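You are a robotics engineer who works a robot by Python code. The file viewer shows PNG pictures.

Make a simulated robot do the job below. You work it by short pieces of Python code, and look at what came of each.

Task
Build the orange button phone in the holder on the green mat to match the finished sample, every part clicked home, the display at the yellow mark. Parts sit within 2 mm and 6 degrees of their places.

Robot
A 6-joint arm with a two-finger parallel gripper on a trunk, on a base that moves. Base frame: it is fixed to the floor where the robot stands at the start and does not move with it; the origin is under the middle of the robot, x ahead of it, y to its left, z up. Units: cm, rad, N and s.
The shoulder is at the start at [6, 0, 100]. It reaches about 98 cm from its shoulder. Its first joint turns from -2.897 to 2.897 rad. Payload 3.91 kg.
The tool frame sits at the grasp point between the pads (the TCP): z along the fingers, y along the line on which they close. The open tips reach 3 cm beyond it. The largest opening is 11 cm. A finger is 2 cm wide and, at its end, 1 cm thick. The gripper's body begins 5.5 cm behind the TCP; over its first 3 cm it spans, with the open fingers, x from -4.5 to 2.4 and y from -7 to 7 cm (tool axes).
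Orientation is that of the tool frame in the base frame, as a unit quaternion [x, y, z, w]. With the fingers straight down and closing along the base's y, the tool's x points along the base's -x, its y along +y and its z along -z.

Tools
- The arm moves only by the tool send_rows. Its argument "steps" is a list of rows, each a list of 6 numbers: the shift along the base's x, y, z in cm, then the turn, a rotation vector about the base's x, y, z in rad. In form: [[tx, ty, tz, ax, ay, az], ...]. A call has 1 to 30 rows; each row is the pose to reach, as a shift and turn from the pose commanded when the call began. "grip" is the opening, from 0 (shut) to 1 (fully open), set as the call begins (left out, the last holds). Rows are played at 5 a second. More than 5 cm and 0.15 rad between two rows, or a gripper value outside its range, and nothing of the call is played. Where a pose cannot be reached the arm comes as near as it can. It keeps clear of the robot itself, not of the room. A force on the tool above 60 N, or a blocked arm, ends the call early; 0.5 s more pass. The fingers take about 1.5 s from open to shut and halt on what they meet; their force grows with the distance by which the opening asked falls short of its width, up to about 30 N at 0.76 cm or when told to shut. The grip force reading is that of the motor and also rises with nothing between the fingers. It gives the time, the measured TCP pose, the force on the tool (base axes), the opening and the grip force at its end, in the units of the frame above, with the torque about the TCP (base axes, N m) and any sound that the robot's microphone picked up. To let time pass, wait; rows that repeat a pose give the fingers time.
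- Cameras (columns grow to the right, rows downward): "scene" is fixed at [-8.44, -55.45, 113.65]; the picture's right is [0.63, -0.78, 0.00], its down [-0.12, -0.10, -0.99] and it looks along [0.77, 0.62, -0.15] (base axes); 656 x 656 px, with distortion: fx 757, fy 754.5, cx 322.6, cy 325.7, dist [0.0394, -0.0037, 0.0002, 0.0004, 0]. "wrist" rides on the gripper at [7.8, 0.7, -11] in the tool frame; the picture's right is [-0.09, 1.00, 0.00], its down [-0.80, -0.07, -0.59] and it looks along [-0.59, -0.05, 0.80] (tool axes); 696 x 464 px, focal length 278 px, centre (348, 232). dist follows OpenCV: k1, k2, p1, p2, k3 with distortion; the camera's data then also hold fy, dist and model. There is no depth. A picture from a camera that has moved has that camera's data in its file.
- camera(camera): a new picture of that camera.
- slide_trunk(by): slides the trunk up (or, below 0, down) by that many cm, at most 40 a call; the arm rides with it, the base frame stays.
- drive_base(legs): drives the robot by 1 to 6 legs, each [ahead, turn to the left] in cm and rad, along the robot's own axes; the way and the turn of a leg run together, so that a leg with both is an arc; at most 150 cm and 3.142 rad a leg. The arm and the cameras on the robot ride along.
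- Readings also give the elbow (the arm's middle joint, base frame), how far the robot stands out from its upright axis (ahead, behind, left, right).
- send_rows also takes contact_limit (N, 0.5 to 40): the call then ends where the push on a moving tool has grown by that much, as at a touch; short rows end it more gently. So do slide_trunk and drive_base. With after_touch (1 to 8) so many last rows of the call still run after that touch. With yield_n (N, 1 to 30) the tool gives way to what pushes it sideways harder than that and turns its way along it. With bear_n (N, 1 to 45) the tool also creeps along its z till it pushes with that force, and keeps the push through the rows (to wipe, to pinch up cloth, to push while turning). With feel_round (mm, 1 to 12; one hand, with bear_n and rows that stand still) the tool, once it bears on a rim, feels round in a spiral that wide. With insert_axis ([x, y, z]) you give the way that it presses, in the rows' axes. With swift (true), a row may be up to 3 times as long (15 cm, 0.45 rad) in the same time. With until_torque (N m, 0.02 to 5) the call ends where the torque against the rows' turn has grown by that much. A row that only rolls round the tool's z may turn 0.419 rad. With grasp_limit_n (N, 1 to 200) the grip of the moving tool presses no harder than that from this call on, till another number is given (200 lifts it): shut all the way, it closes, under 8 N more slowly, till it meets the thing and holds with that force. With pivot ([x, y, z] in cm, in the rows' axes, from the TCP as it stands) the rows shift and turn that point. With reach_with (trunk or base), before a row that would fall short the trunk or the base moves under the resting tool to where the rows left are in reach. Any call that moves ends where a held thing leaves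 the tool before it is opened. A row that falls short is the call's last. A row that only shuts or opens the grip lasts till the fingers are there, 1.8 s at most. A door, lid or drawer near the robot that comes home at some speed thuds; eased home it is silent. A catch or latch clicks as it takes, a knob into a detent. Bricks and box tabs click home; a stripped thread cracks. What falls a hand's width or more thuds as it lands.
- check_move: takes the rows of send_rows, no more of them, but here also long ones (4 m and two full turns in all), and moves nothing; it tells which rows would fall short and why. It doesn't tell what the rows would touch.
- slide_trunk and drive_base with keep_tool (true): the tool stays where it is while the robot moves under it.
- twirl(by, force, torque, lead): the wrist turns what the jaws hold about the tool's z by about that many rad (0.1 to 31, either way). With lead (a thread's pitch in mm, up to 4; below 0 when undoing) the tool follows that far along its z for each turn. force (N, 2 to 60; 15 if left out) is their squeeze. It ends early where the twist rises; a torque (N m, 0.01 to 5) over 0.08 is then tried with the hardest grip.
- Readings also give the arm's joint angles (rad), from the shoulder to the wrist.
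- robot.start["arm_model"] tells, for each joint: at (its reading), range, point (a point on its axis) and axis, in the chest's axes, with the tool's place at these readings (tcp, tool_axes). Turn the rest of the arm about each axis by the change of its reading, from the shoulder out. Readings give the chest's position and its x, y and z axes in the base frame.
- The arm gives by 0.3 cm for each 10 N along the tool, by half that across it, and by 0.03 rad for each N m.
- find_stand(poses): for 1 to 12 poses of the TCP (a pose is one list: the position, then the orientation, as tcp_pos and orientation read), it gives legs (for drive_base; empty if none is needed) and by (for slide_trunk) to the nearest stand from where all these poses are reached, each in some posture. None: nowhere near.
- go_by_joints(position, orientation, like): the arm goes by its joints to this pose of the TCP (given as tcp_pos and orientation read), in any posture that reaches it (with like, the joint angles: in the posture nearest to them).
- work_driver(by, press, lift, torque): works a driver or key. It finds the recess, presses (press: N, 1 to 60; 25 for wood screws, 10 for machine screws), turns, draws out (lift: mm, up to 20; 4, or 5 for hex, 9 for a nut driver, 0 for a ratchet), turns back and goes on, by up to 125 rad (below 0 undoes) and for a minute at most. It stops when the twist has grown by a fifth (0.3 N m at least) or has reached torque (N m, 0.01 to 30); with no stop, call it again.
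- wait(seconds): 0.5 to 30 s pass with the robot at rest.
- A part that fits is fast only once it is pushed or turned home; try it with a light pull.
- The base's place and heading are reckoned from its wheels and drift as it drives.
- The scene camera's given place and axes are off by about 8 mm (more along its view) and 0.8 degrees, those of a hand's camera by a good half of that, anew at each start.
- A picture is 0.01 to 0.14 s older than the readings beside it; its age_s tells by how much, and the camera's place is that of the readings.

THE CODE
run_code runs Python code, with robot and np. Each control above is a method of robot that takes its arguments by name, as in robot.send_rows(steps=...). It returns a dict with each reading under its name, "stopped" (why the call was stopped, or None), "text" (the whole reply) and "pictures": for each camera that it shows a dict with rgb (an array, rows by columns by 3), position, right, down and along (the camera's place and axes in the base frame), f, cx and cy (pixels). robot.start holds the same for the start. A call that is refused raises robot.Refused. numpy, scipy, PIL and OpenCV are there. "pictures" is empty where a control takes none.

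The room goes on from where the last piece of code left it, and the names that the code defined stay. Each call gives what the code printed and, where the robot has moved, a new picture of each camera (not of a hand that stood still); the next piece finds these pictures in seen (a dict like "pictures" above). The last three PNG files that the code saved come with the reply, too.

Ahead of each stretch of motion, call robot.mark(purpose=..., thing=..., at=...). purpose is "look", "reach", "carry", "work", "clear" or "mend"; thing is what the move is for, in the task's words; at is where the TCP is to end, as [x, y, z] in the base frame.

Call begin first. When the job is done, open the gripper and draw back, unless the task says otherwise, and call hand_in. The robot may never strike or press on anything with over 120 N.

Request:
begin()

```text
The code runs in /workdir/runs/start0.
time_s: 0.0
tcp_pos: [32.08, -28.65, 115.76]
orientation: [0.0, 1.0, 0.0, 0.0]
wrist_force: [0.6, 0.8, -0.1]
moment: [0.04, 0.01, 0.03]
opening: 11.01
gripper_force: 0.1
joint angles: [0.831, -0.052, 0.0, 1.827, 0.0, 1.368, -0.831]
elbow: [7.07, -1.39, 140.14]
trunk travel left (down, up): [-42.5, 18.5]
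robot x, y, heading: [0.14, -0.14, -0.003]
stands out: [37.6, 26.0, 26.3, 35.6]
chest position: [-0.04, -0.07, 99.94]
chest axes: [[1.0, 0.0001, 0.0], [-0.0001, 1.0, 0.0], [0.0, 0.0, 1.0]]
at 0 s; pictures: scene, wrist
```

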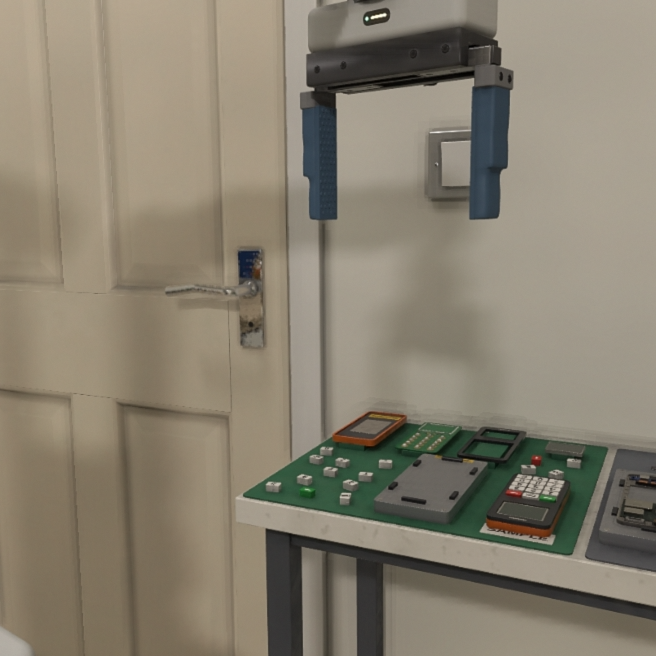

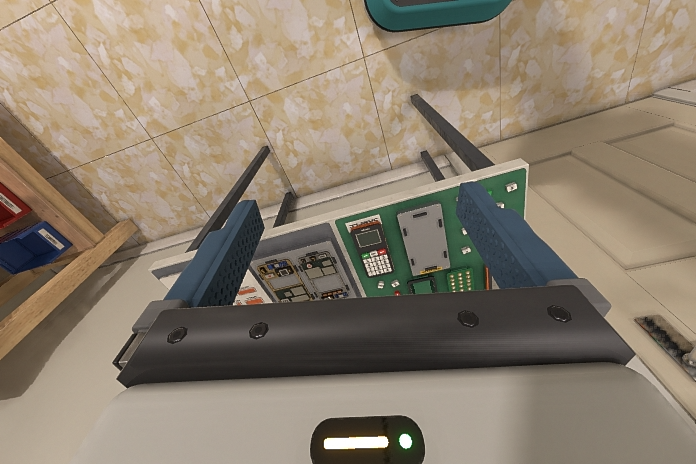

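```python
from PIL import Image
import cv2
st=robot.start
print(st.keys())
for k,v in st['pictures'].items():
    print(k,{a:b for a,b in v.items() if a!='rgb'})
print(st['arm_model'])
def crop(p,box,s,name):
    im=Image.fromarray(p['rgb'] if isinstance(p,dict) else p).crop(box)
    im=im.resize((int(im.width*s),int(im.height*s)),Image.LANCZOS); im.save(name)
crop(st['pictures']['scene'],(230,390,656,590),3.5,'a.png')
crop(st['pictures']['wrist'],(220,150,540,320),4,'b.png')
```

```text
dict_keys(['stopped', 'text', 'time_s', 'tcp_pos', 'orientation', 'wrist_force', 'moment', 'opening', 'gripper_force', 'joint angles', 'elbow', 'trunk travel left (down, up)', 'robot x, y, heading', 'stands out', 'chest position', 'chest axes', 'pictures', 'arm_model'])
scene {'position': array([ -8.44, -55.45, 113.65]), 'right': array([ 0.626 , -0.7798,  0.    ]), 'down': array([-0.1194, -0.0958, -0.9882]), 'along': array([ 0.7706,  0.6187, -0.1531]), 'f': 757.0, 'cx': 322.6, 'cy': 325.7, 'fy': 754.5, 'dist': array([ 0.0394, -0.0037,  0.0002,  0.0004,  0.    ]), 'model': 'radial', 'age_s': 0.047}
wrist {'position': array([ 24.27, -27.87, 126.87]), 'right': array([ 8.810e-02,  9.961e-01, -7.000e-04]), 'down': array([ 0.8012, -0.0705,  0.5942]), 'along': array([ 0.5919, -0.0529, -0.8043]), 'f': 277.5, 'cx': 348.0, 'cy': 232.0, 'age_s': 0.029}
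{'at': [0.83078, -0.05306, 0.0, 1.82666, 0.0, 1.36781, -0.83095], 'range': [[-2.86234, 2.86234], [-1.46608, 2.05949], [0.0, 0.0], [0.03491, 2.56563], [-2.86234, 2.86234], [-2.00713, 2.00713], [-3.00197, 3.00197]], 'point': [[6.0, 0.0, -15.98], [6.0, 0.0, 0.02], [5.57, 0.47, 12.0], [7.11, -1.22, 40.16], [15.45, -10.35, 41.48], [32.06, -28.55, 36.41], [32.06, -28.55, 29.41]], 'axis': [[0.0, 0.0, -1.0], [0.7385, 0.6743, 0.0], [0.0, 0.0, 0.0], [0.7385, 0.6743, 0.0], [0.6604, -0.7233, -0.2015], [0.7385, 0.6743, 0.0], [0.0, 0.0, -1.0]], 'slides': [False, False, False, False, False, False, False], 'tcp': [32.06, -28.55, 15.91], 'tool_axes': [[-1.0, -0.0001, 0.0], [-0.0001, 1.0, 0.0], [0.0, 0.0, -1.0]]}
at 0 s; pictures: a.png, b.png
```

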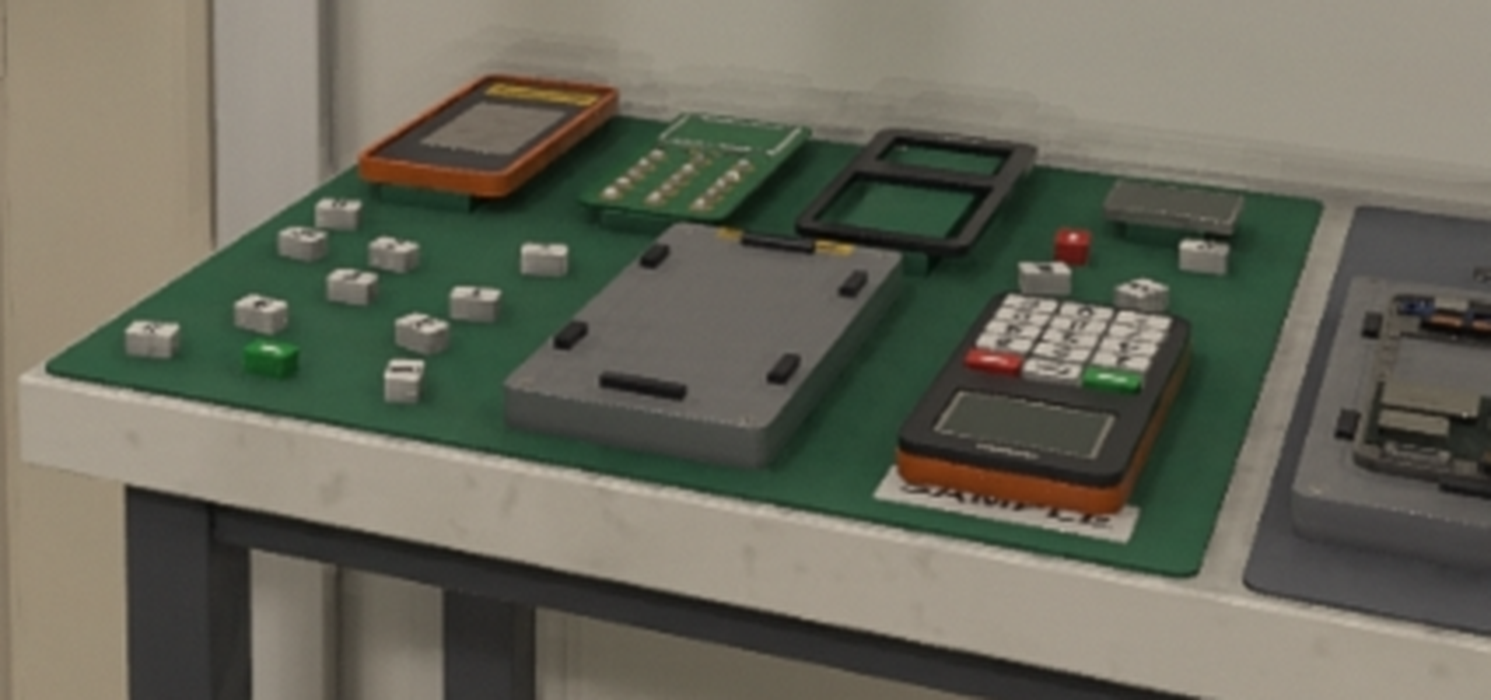

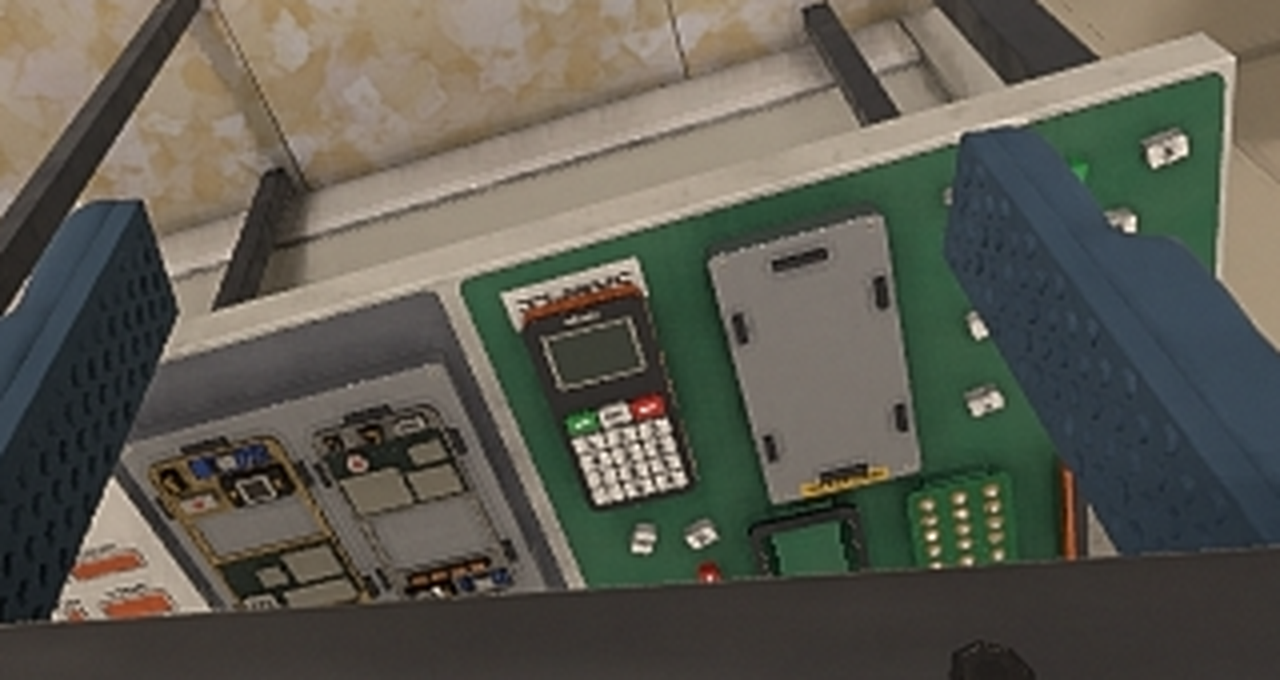

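```python
from scipy.spatial.transform import Rotation as Rot
np.set_printoptions(precision=3,suppress=True,linewidth=150)
def ray(p,u,v):
    fy=p.get('fy',p['f'])
    if 'dist' in p:
        K=np.array([[p['f'],0,p['cx']],[0,fy,p['cy']],[0,0,1]])
        x,y=cv2.undistortPoints(np.array([[[u,v]]],float),K,np.array(p['dist'])).ravel()
    else:
        x,y=(u-p['cx'])/p['f'],(v-p['cy'])/fy
    d=np.array(p['right'])*x+np.array(p['down'])*y+np.array(p['along'])
    return np.array(p['position'],float),d/np.linalg.norm(d)
def tri(obs):
    A=np.zeros((3,3));b=np.zeros(3);rs=[]
    for p,u,v in obs:
        o,d=ray(p,u,v);M=np.eye(3)-np.outer(d,d);A+=M;b+=M@o;rs.append((o,M))
    X=np.linalg.solve(A,b)
    return X,[np.linalg.norm(M@(X-o)) for o,M in rs]
def onz(p,u,v,z):
    o,d=ray(p,u,v);return o+d*(z-o[2])/d[2]
S0=st['pictures']['scene'];W0=st['pictures']['wrist']
sa=lambda x,y:(S0,230+x/3.5-.5,390+y/3.5-.5)
wb=lambda x,y:(W0,220+x/4-.5,150+y/4-.5)
for n,a,b in [('mat NL',(45,370),(1226,70)),('mat NR',(1195,578),(460,280)),('holder NL',(503,386),(882,213)),('holder NR',(768,430),(708,255)),('holder FR',(905,255),(772,505)),('holder FL',(675,222),(920,470)),('green',(1110,378),(582,421)),('red',(993,360),(648,406)),('key',(152,327),(1166,150)),('redk',(1072,236),(709,573)),('table c',(20,376),(1236,58))]:
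    print(n,*tri([sa(*a),wb(*b)]))
```

```text
mat NL [45.592 -0.661 83.692] [np.float64(0.4228366839774056), np.float64(0.4228366839774295)]
mat NR [ 52.948 -33.18   83.988] [np.float64(0.2938120408478302), np.float64(0.2938120408478268)]
holder NL [ 50.337 -14.336  85.041] [np.float64(0.26910579004502544), np.float64(0.2691057900450282)]
holder NR [ 51.79  -21.913  85.216] [np.float64(0.335086325947346), np.float64(0.3350863259473296)]
holder FR [ 67.909 -18.096  84.994] [np.float64(0.13580291428371288), np.float64(0.1358029142837207)]
holder FL [ 65.938 -10.632  85.061] [np.float64(0.14239418517014688), np.float64(0.14239418517015948)]
green [ 60.76  -27.872  85.442] [np.float64(0.16809891349711073), np.float64(0.16809891349711883)]
red [ 60.187 -24.62   85.334] [np.float64(0.19970294730020058), np.float64(0.1997029473001973)]
key [48.527 -2.572 84.597] [np.float64(0.25702348121310803), np.float64(0.25702348121312024)]
redk [ 73.184 -21.398  84.921] [np.float64(0.22969011182682222), np.float64(0.22969011182682078)]
table c [45.112 -0.218 83.531] [np.float64(0.3233712876813809), np.float64(0.32337128768137186)]
at 0 s; pictures: none, as the robot has not moved
```

```python
for n,a,z in [('shell NL',(358,155),86),('shell NR',(505,175),86),('shell FR',(622,88),86),('shell FL',(483,75),86),('pcb NL',(578,200),85.2),('pcb NR',(722,220),85.2),('pcb FR',(812,127),85.2),('pcb FL',(682,113),85.2),('fr NL',(795,218),85.6),('fr NR',(968,240),85.6),('fr FR',(1038,143),85.6),('fr FL',(882,128),85.6),('disp',(1175,195),85.5),('mat FR',(1325,202),83.8)]:
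    print(n,onz(*sa(*a),z))
def Rdown(yaw): return Rot.from_euler('z',yaw)*Rot.from_quat([0,1,0,0])
Y=np.radians(13)
for P in [(72,0,87),(78,-22,87),(80,-22,87),(47,-3,87)]:
    print(P,robot.find_stand(poses=[list(P)+list(Rdown(Y).as_quat())])['text'])
    print(robot.check_move(steps=[[P[0]-32.08,P[1]+28.65,P[2]-115.76,0,0,Y]])['text'])
```

```text
shell NL [63.009  0.457 86.   ]
shell NR [64.345 -4.941 86.   ]
shell FR [76.365 -2.052 86.   ]
shell FL [74.541  3.234 86.   ]
pcb NL [65.685 -7.073 85.2  ]
pcb NR [ 66.92  -12.025  85.2  ]
pcb FR [78.687 -9.023 85.2  ]
pcb FL [77.234 -4.229 85.2  ]
fr NL [ 67.574 -14.408  85.6  ]
fr NR [ 69.118 -19.834  85.6  ]
fr FR [ 80.823 -17.032  85.6  ]
fr FL [ 78.986 -11.752  85.6  ]
disp [ 78.286 -23.085  85.5  ]
mat FR [ 86.147 -25.581  83.8  ]
(72, 0, 87) legs: [[7.5, 0.0]]
by: 0.0
every row is in reach
(78, -22, 87) legs: [[15.0, 0.0]]
by: 0.0
every row is in reach
(80, -22, 87) legs: [[0.0, -0.464], [16.77, 0.0], [0.0, 0.464]]
by: 0.0
every row is in reach
(47, -3, 87) legs: []
by: 0.0
every row is in reach
at 0 s; pictures: scene, wrist
```

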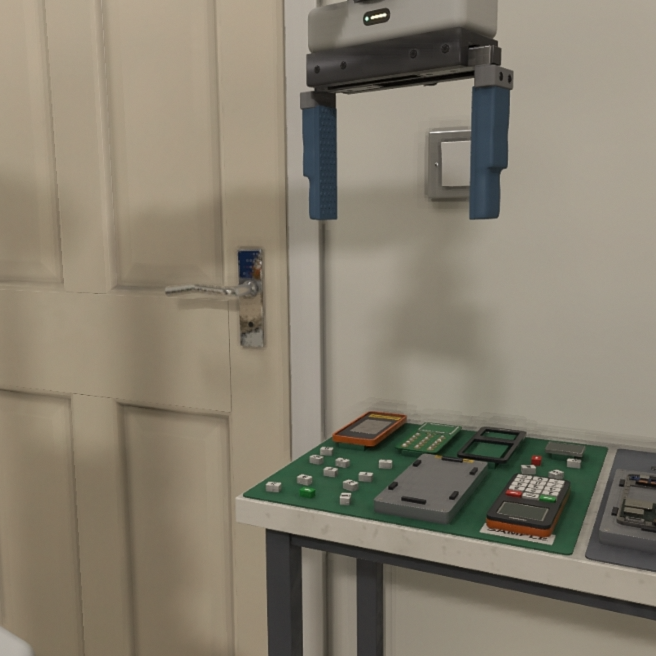

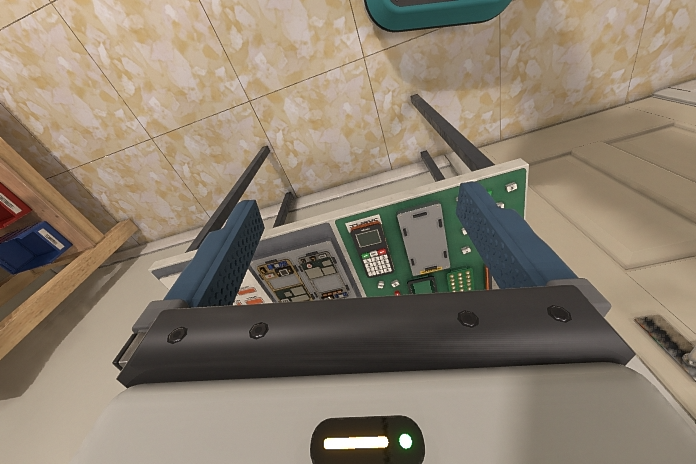

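```python
import pickle,time
LOG=[];PICS=[]
cur=dict(st)
def pose(r=None):
    r=r or cur
    return np.array(r['tcp_pos'],float),Rot.from_quat(r['orientation'])
def show(r):
    R=Rot.from_quat(r['orientation']);e=(R*Rot.from_quat([0,1,0,0]).inv()).as_rotvec()
    print('t',r['time_s'],'tcp',r['tcp_pos'],'rot',np.degrees(e).round(2),'F',r['wrist_force'],'M',r.get('moment'),'open',r['opening'],'gf',r['gripper_force'],'stop',r['stopped'], [l for l in r['text'].split('\n') if 'sound' in l.lower() or 'click' in l.lower() or 'heard' in l.lower()])
def upd(r):
    global cur
    cur=r;LOG.append({k:v for k,v in r.items() if k!='pictures'});show(r);return r
def snap(name=None,cam='wrist'):
    r=robot.camera(camera=cam);p=dict(r['pictures'][cam]);p['cam']=cam
    p['tcp']=np.array(r.get('tcp_pos',cur['tcp_pos']),float);p['q']=np.array(r.get('orientation',cur['orientation']),float);p['opening']=r.get('opening',cur['opening']);p['name']=name
    PICS.append(p);return p
def path_rows(P0,R0,wps,v=4.0,w=0.13,ease=True):
    # wps: list of (pos,Rot); rounded polyline, eased
    Ps=[P0]+[np.array(p,float) for p,_ in wps];Rs=[R0]+[r for _,r in wps]
    L=[max(np.linalg.norm(Ps[i+1]-Ps[i])/v,(Rs[i+1]*Rs[i].inv()).magnitude()/w,1e-6) for i in range(len(wps))]
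    T=np.r_[0,np.cumsum(L)];tot=T[-1]
    n=int(np.ceil(tot+(1.5 if ease else 0)));n=max(n,1)
    if ease and n>2:
        sp=np.ones(n);sp[0]=.5;sp[-1]=.3;sp[-2]=min(sp[-2],.7)
    else: sp=np.ones(n)
    s=np.cumsum(sp)/sp.sum()*tot
    rows=[]
    for x in s:
        i=min(np.searchsorted(T,x,side='left')-1,len(L)-1);i=max(i,0);f=min((x-T[i])/L[i],1)
        P=Ps[i]+f*(Ps[i+1]-Ps[i]);R=Rot.from_rotvec(f*(Rs[i+1]*Rs[i].inv()).as_rotvec())*Rs[i]
        rows.append(list(P-P0)+list((R*R0.inv()).as_rotvec()))
    return [[float(a) for a in r] for r in rows]
CMD=None
def go(wps,v=4.0,w=0.13,hold=0,ease=True,**kw):
    global CMD
    P0,R0=CMD if CMD is not None else pose()
    wps=[(p,Rdown(np.radians(r)) if np.isscalar(r) else r) for p,r in wps]
    rows=path_rows(P0,R0,wps,v,w,ease);rows+= [rows[-1]]*hold
    r=upd(robot.send_rows(steps=rows,**kw))
    CMD=(np.array(wps[-1][0],float),wps[-1][1]) if not r['stopped'] and 'bear_n' not in kw else None
    return r
robot.mark(purpose='reach',thing='orange back shell',at=[40,-28.6,115.8])
r=upd(robot.drive_base(legs=[[8,0]]));print(r['text'])
robot.mark(purpose='look',thing='finished sample, on the way to the back shell',at=[62,-25.5,93])
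r=go([((62,-25.5,93),13)]);print(r['text'])
p1=snap('sample');print({k:v for k,v in p1.items() if k!='rgb'})
crop(p1,(0,0,696,330),2.2,'a.png')
```

```text
t 1.4 tcp [40.33, -28.67, 115.93] rot [0. 0. 0.] F [-0.5, -0.6, -0.6] M [-0.04, 0.01, -0.01] open 11.01 gf 0.1 stop None []
time_s: 1.4
tcp_pos: [40.33, -28.67, 115.93]
orientation: [0.0, 1.0, 0.0, 0.0]
wrist_force: [-0.5, -0.6, -0.6]
moment: [-0.04, 0.01, -0.01]
opening: 11.01
gripper_force: 0.1
joint angles: [0.831, -0.052, 0.0, 1.827, 0.0, 1.368, -0.831]
elbow: [15.27, -1.24, 139.86]
trunk travel left (down, up): [-42.5, 18.5]
robot x, y, heading: [8.26, -0.03, -0.001]
stands out: [37.6, 26.0, 26.3, 35.6]
chest position: [8.19, -0.1, 99.97]
chest axes: [[1.0, 0.0, -0.0005], [0.0, 1.0, 0.0], [0.0005, 0.0, 1.0]]
t 3.9 tcp [61.79, -25.29, 92.86] rot [-0.34  0.   12.86] F [0.5, 0.2, 0.4] M [0.01, 0.01, 0.03] open 11.01 gf 0.0 stop None []
time_s: 3.9
tcp_pos: [61.79, -25.29, 92.86]
orientation: [-0.112, 0.994, -0.003, 0.0]
wrist_force: [0.5, 0.2, 0.4]
moment: [0.01, 0.01, 0.03]
opening: 11.01
gripper_force: 0.0
joint angles: [0.485, 0.501, 0.0, 1.735, -0.007, 0.904, -0.705]
elbow: [34.09, -10.65, 132.95]
joints allow a turn about the tool's z of: [3.665, -2.269]
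trunk travel left (down, up): [-42.5, 18.5]
robot x, y, heading: [8.27, -0.03, -0.001]
stands out: [59.5, 26.0, 26.3, 32.3]
chest position: [8.16, -0.1, 99.97]
chest axes: [[1.0, 0.0001, -0.0001], [-0.0001, 1.0, 0.0], [0.0001, 0.0, 1.0]]
{'position': array([ 54.14, -26.42, 103.92]), 'right': array([-0.135,  0.991, -0.005]), 'down': array([0.796, 0.112, 0.595]), 'along': array([ 0.59 ,  0.077, -0.804]), 'f': 277.5, 'cx': 348.0, 'cy': 232.0, 'age_s': 0.033, 'cam': 'wrist', 'tcp': array([ 61.79, -25.29,  92.86]), 'q': array([-0.112,  0.994, -0.003,  0.   ]), 'opening': 11.01, 'name': 'sample'}
at 4 s; pictures: scene, wrist, a.png
```

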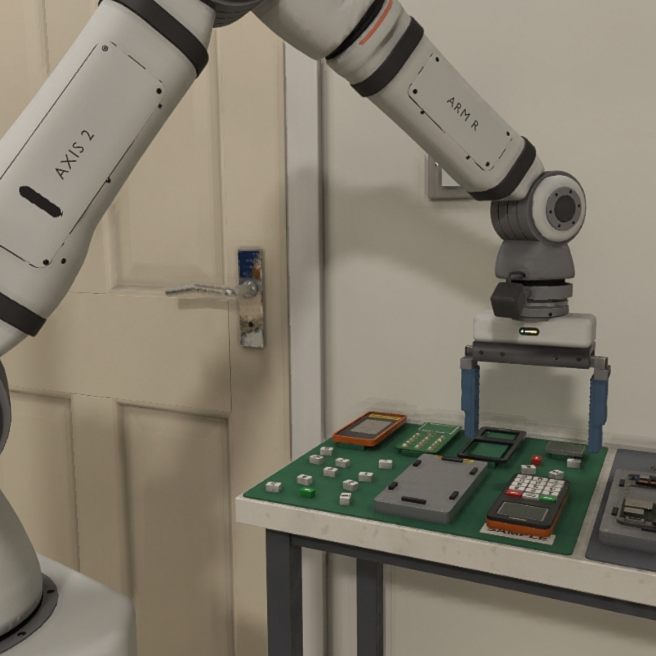

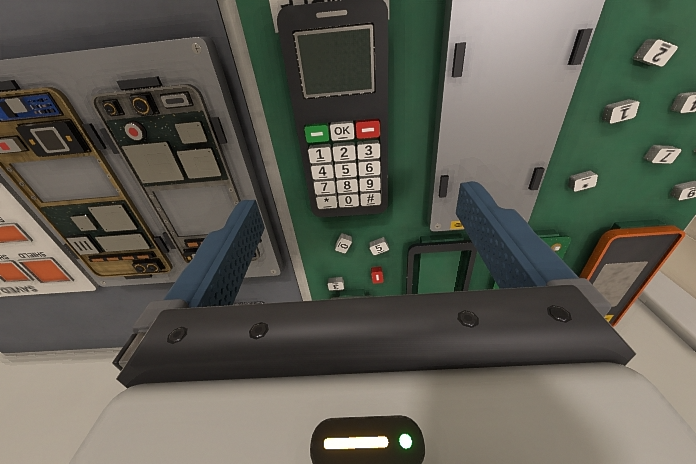

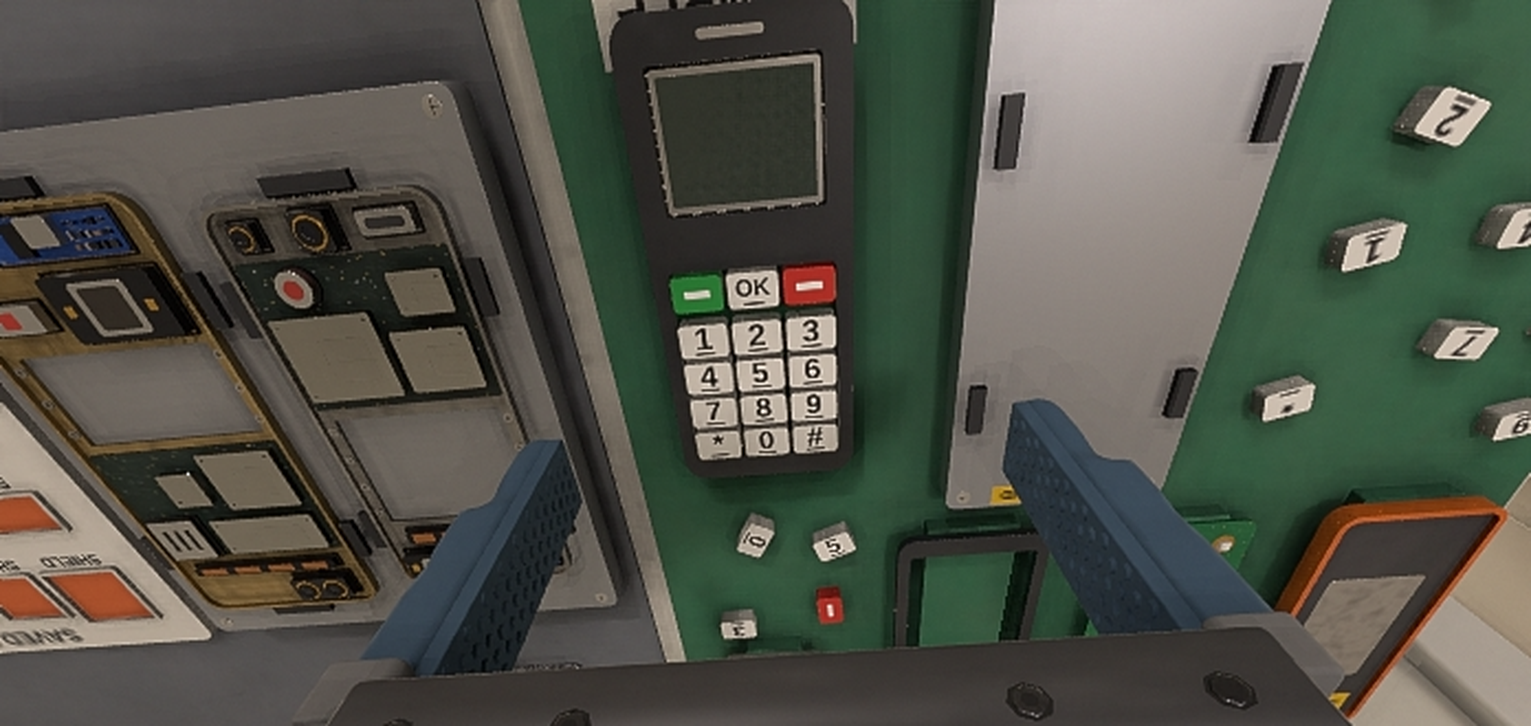

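```python
crop(p1,(260,0,420,300),4,'a.png')
def camtool(p,tcp,q):
    R=Rot.from_quat(q);Rc=np.array([p['right'],p['down'],p['along']]).T
    return R.inv().apply(p['position']-np.array(tcp)),R.inv().as_matrix()@Rc
print(camtool(W0,st['tcp_pos'],st['orientation']));print(camtool(p1,p1['tcp'],p1['q']))
AM=st['arm_model']
def fk(r):
    q=np.array(r['joint angles']);P=np.array(AM['tcp'],float);R=Rot.from_matrix(np.array(AM['tool_axes']).T)
    for i in range(6,-1,-1):
        ax=np.array(AM['axis'][i],float)
        if np.linalg.norm(ax)<.5: continue
        Ri=Rot.from_rotvec(ax/np.linalg.norm(ax)*(q[i]-AM['at'][i]));pt=np.array(AM['point'][i])
        P=Ri.apply(P-pt)+pt;R=Ri*R
    C=np.array(r['chest axes']).T
    return np.array(r['chest position'])+C@P,Rot.from_matrix(C)*R
for r in [st]+LOG:
    P,R=fk(r);print(P,r['tcp_pos'],np.degrees((R*Rot.from_quat([0,1,0,0]).inv()).as_rotvec()))
r=robot.camera(camera='wrist');print(r['text']);print([ (k,v.tolist() if hasattr(v,'tolist') else v) for k,v in r['pictures']['wrist'].items() if k!='rgb'])
print(np.abs(r['pictures']['wrist']['rgb'].astype(int)-p1['rgb']).mean())
print(cur['tcp_pos'],cur['orientation'])
```

```text
(array([  7.81,   0.78, -11.11]), array([[-0.088, -0.801, -0.592],
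       [ 0.996, -0.07 , -0.053],
       [ 0.001, -0.594,  0.804]]))
(array([  7.717,   0.535, -11.058]), array([[-0.088, -0.801, -0.593],
       [ 0.996, -0.072, -0.052],
       [-0.001, -0.595,  0.804]]))
[ 32.02  -28.626 115.796] [32.08, -28.65, 115.76] [0.067 0.061 0.002]
[ 40.255 -28.659 115.81 ] [40.33, -28.67, 115.93] [ 0.067  0.09  -0.004]
[ 61.876 -25.375  92.888] [61.79, -25.29, 92.86] [-0.306  0.116 12.855]
taken
[('position', [54.14, -26.42, 103.92]), ('right', [-0.1354, 0.9908, -0.0049]), ('down', [0.7962, 0.1117, 0.5947]), ('along', [0.5898, 0.0766, -0.8039]), ('f', 277.5), ('cx', 348.0), ('cy', 232.0), ('age_s', 0.033)]
3.4156448176773684
[61.79, -25.29, 92.86] [-0.112, 0.994, -0.003, 0.0]
at 4 s; pictures: a.png
```

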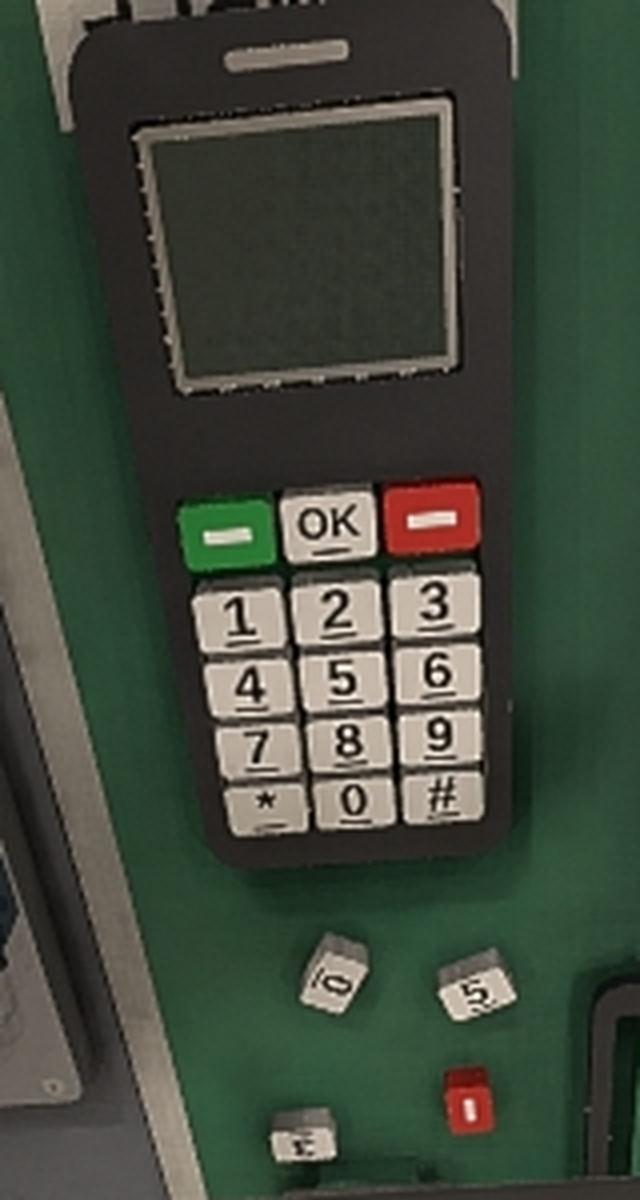

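```python
def snap(name=None,cam='wrist',n=6):
    ims=[]
    for i in range(n):
        r=robot.camera(camera=cam);ims.append(r['pictures'][cam]['rgb'].astype(np.float32))
    p=dict(r['pictures'][cam]);p['cam']=cam;p['rgb']=np.clip(np.mean(ims[1:] if n>1 else ims,0)+.5,0,255).astype(np.uint8)
    p['tcp']=np.array(cur['tcp_pos'],float);p['q']=np.array(cur['orientation'],float);p['opening']=cur['opening'];p['name']=name;p['fk']=fk(cur)
    PICS.append(p);return p
p1=snap('sample');s1=snap('s1','scene')
robot.mark(purpose='look',thing='holder, on the way to the back shell',at=[60,-15.3,92.5])
r=go([((60,-15.3,92.5),13)])
p2=snap('holder')
crop(p2,(150,0,696,320),2.8,'a.png')
```

```text
t 5.3 tcp [59.78, -15.23, 92.28] rot [-0.34  0.   12.63] F [-0.1, -0.5, -0.5] M [-0.01, 0.01, 0.0] open 11.01 gf 0.1 stop None []
at 5 s; pictures: scene, wrist, a.png
```

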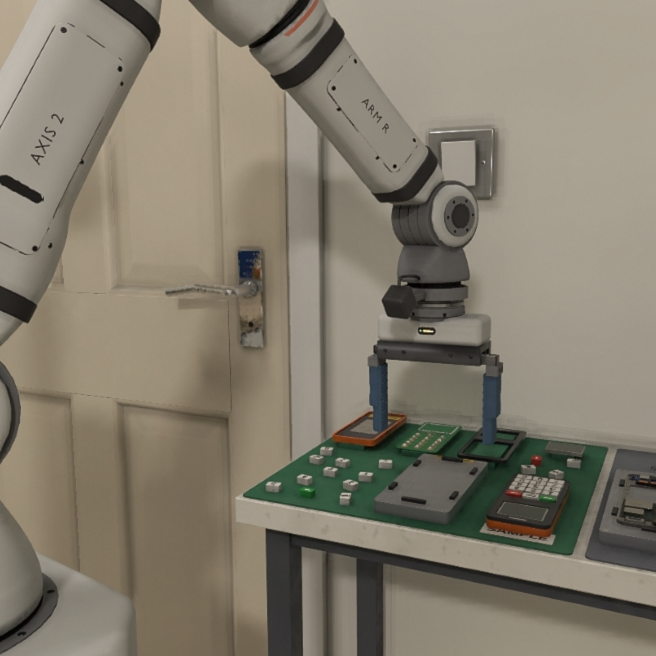

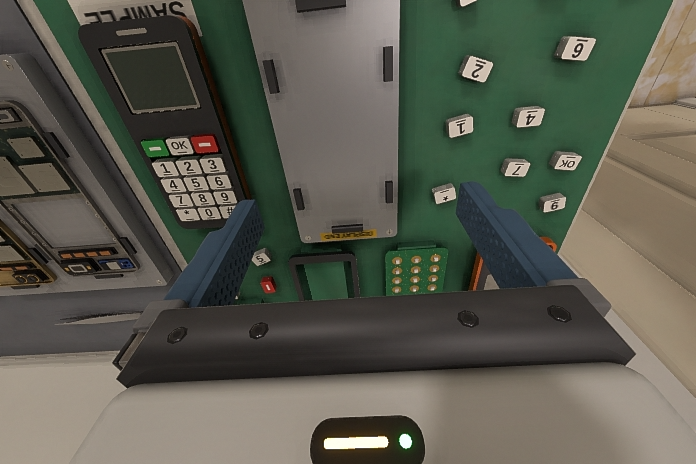

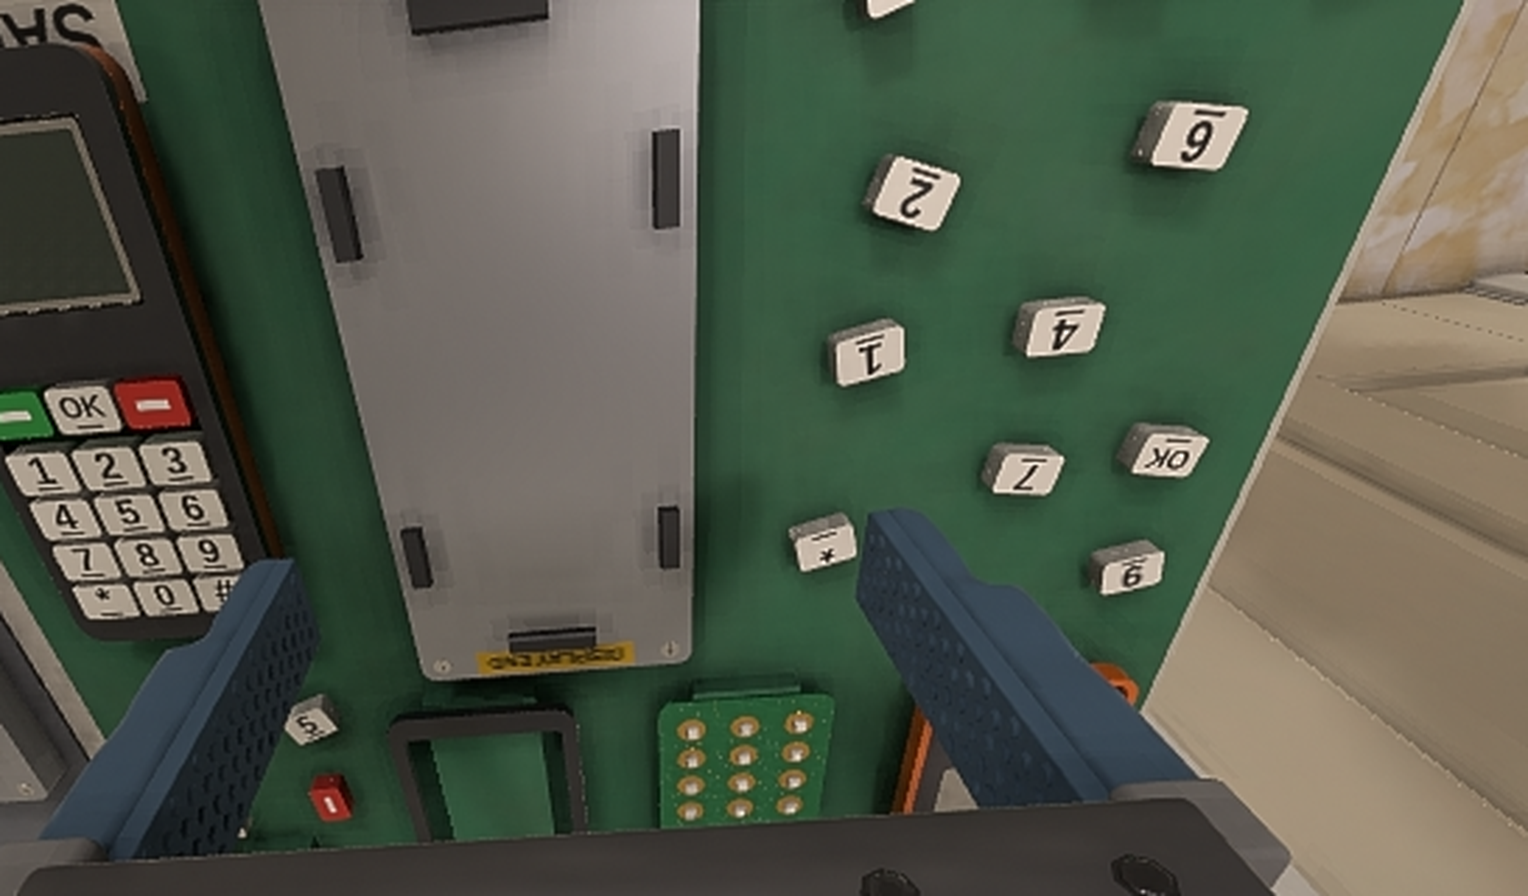

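```python
robot.mark(purpose='reach',thing='orange back shell',at=[69.4,-1.0,92])
r=go([((69.4,-1.0,92),13)],grip=0.64)
p3=snap('shell');s3=snap('s3','scene')
crop(p3,(80,0,620,320),2.8,'a.png')
```

```text
t 6.8 tcp [69.23, -0.75, 91.79] rot [-0.23  0.   13.09] F [-0.9, 0.2, -0.3] M [0.0, 0.03, 0.01] open 7.0 gf 0.1 stop None []
at 7 s; pictures: scene, wrist, a.png
```

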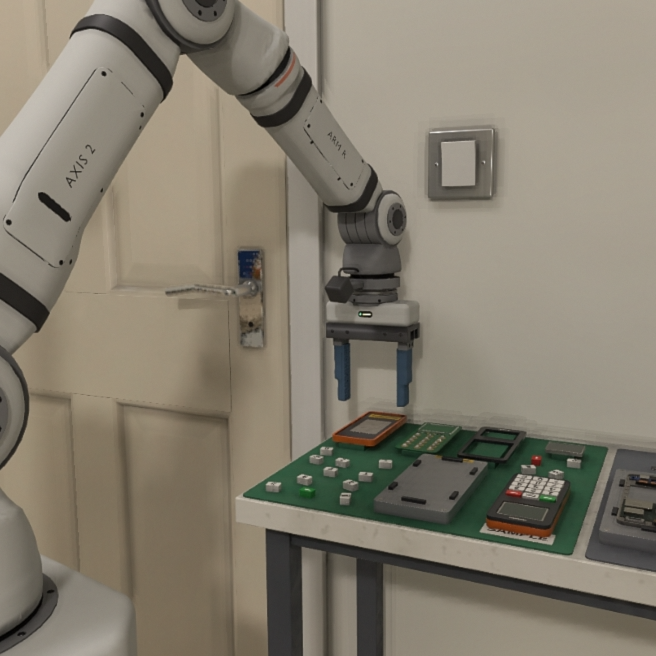

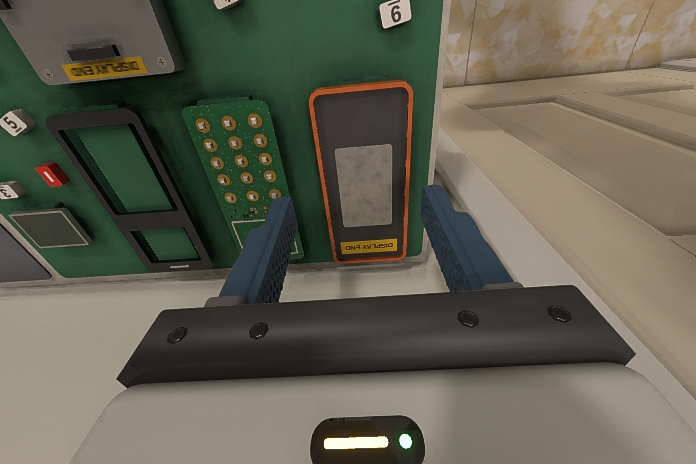

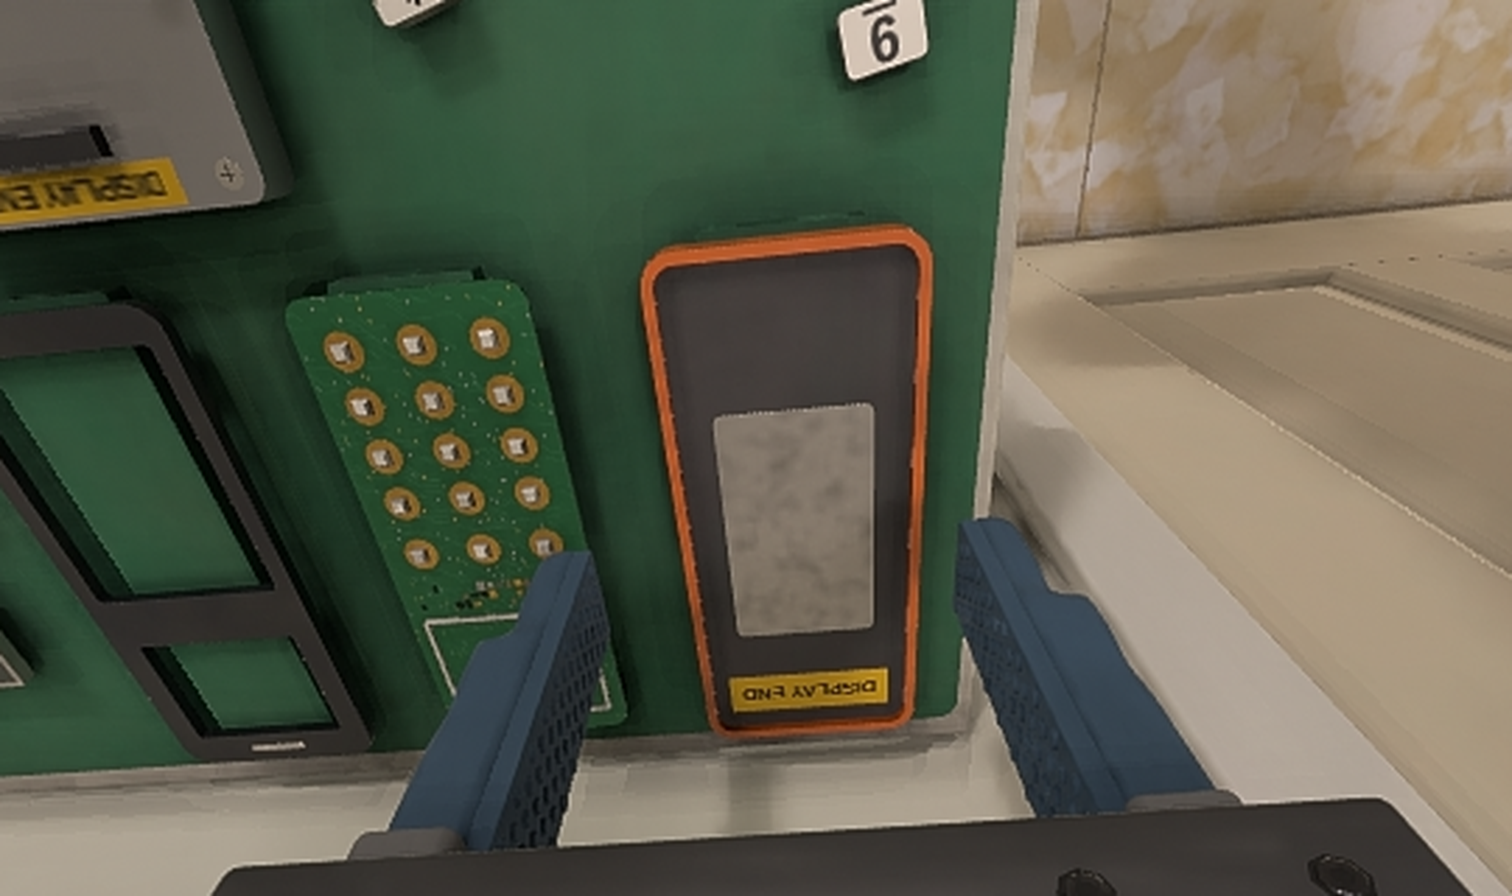

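```python
from scipy.optimize import least_squares
CAL=dict(dr=np.zeros(3),dt=np.zeros(3),f=277.5)
def camRP(p,cal=None):
    cal=cal or CAL
    Rc=np.array([p['right'],p['down'],p['along']],float).T
    U,_,Vt=np.linalg.svd(Rc);Rc=U@Vt
    if 'dist' in p:
        c=cal.get('scene')
        if c is None: return Rc,np.array(p['position'],float)
        return Rc@Rot.from_rotvec(c[:3]).as_matrix(),np.array(p['position'],float)+c[3:6]
    return Rc@Rot.from_rotvec(cal['dr']).as_matrix(),np.array(p['position'],float)+Rc@cal['dt']
def proj(p,X,cal=None):
    cal=cal or CAL
    R,P=camRP(p,cal);Xc=(np.asarray(X,float)-P)@R
    x=Xc[...,0]/Xc[...,2];y=Xc[...,1]/Xc[...,2]
    if 'dist' in p:
        k1,k2,a,b,k3=p['dist'];r2=x*x+y*y;g=1+k1*r2+k2*r2*r2
        return np.stack([p['f']*(x*g+2*a*x*y+b*(r2+2*x*x))+p['cx'],p['fy']*(y*g+a*(r2+2*y*y)+2*b*x*y)+p['cy']],-1)-0.5
    return np.stack([cal['f']*x+p['cx'],cal['f']*y+p['cy']],-1)-0.5   # pixel index coords
def ray(p,u,v):
    R,P=camRP(p);u=u+.5;v=v+.5
    if 'dist' in p:
        K=np.array([[p['f'],0,p['cx']],[0,p['fy'],p['cy']],[0,0,1]])
        x,y=cv2.undistortPoints(np.array([[[u,v]]],float),K,np.array(p['dist'])).ravel()
    else: x,y=(u-p['cx'])/CAL['f'],(v-p['cy'])/CAL['f']
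    d=R@np.array([x,y,1]);return P,d/np.linalg.norm(d)
def ortho(p,c,z,W,H,s=20,yaw=13,interp=cv2.INTER_CUBIC):
    # picture up = table 'ahead' (a), picture left = table left (b); centre c
    t=np.radians(yaw);ea=np.array([np.cos(t),np.sin(t)]);eb=np.array([-np.sin(t),np.cos(t)])
    w,h=int(round(W*s)),int(round(H*s))
    jj,ii=np.meshgrid(np.arange(w),np.arange(h));b=-(jj-(w-1)/2)/s;a=-(ii-(h-1)/2)/s
    X=np.dstack([c[0]+a*ea[0]+b*eb[0],c[1]+a*ea[1]+b*eb[1],np.full(a.shape,z)])
    uv=proj(p,X).astype(np.float32)
    im=cv2.remap(p['rgb'],uv[...,0],uv[...,1],interp)
    def back(j,i):
        b=-(j-(w-1)/2)/s;a=-(i-(h-1)/2)/s
        return np.array([*(np.array(c[:2])+a*ea+b*eb),z])
    return im,back
ims=[ortho(p,(66,-14),84.6,36,34,20)[0] for p in (p1,p2,p3)]
Image.fromarray(np.hstack(ims)).save('a.png')
crop(p2,(215,170,295,270),10,'t1.png');crop(p2,(440,160,520,260),10,'t2.png')
A=np.hstack([np.array(Image.open(n)) for n in('t1.png','t2.png')]);Image.fromarray(A).save('b.png')
crop(p3,(245,170,325,270),10,'t1.png');crop(p3,(405,160,485,260),10,'t2.png')
A=np.hstack([np.array(Image.open(n)) for n in('t1.png','t2.png')]);Image.fromarray(A).save('c.png')
import os;os.remove('t1.png');os.remove('t2.png')
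```

```text
at 7 s; pictures: b.png, c.png
```

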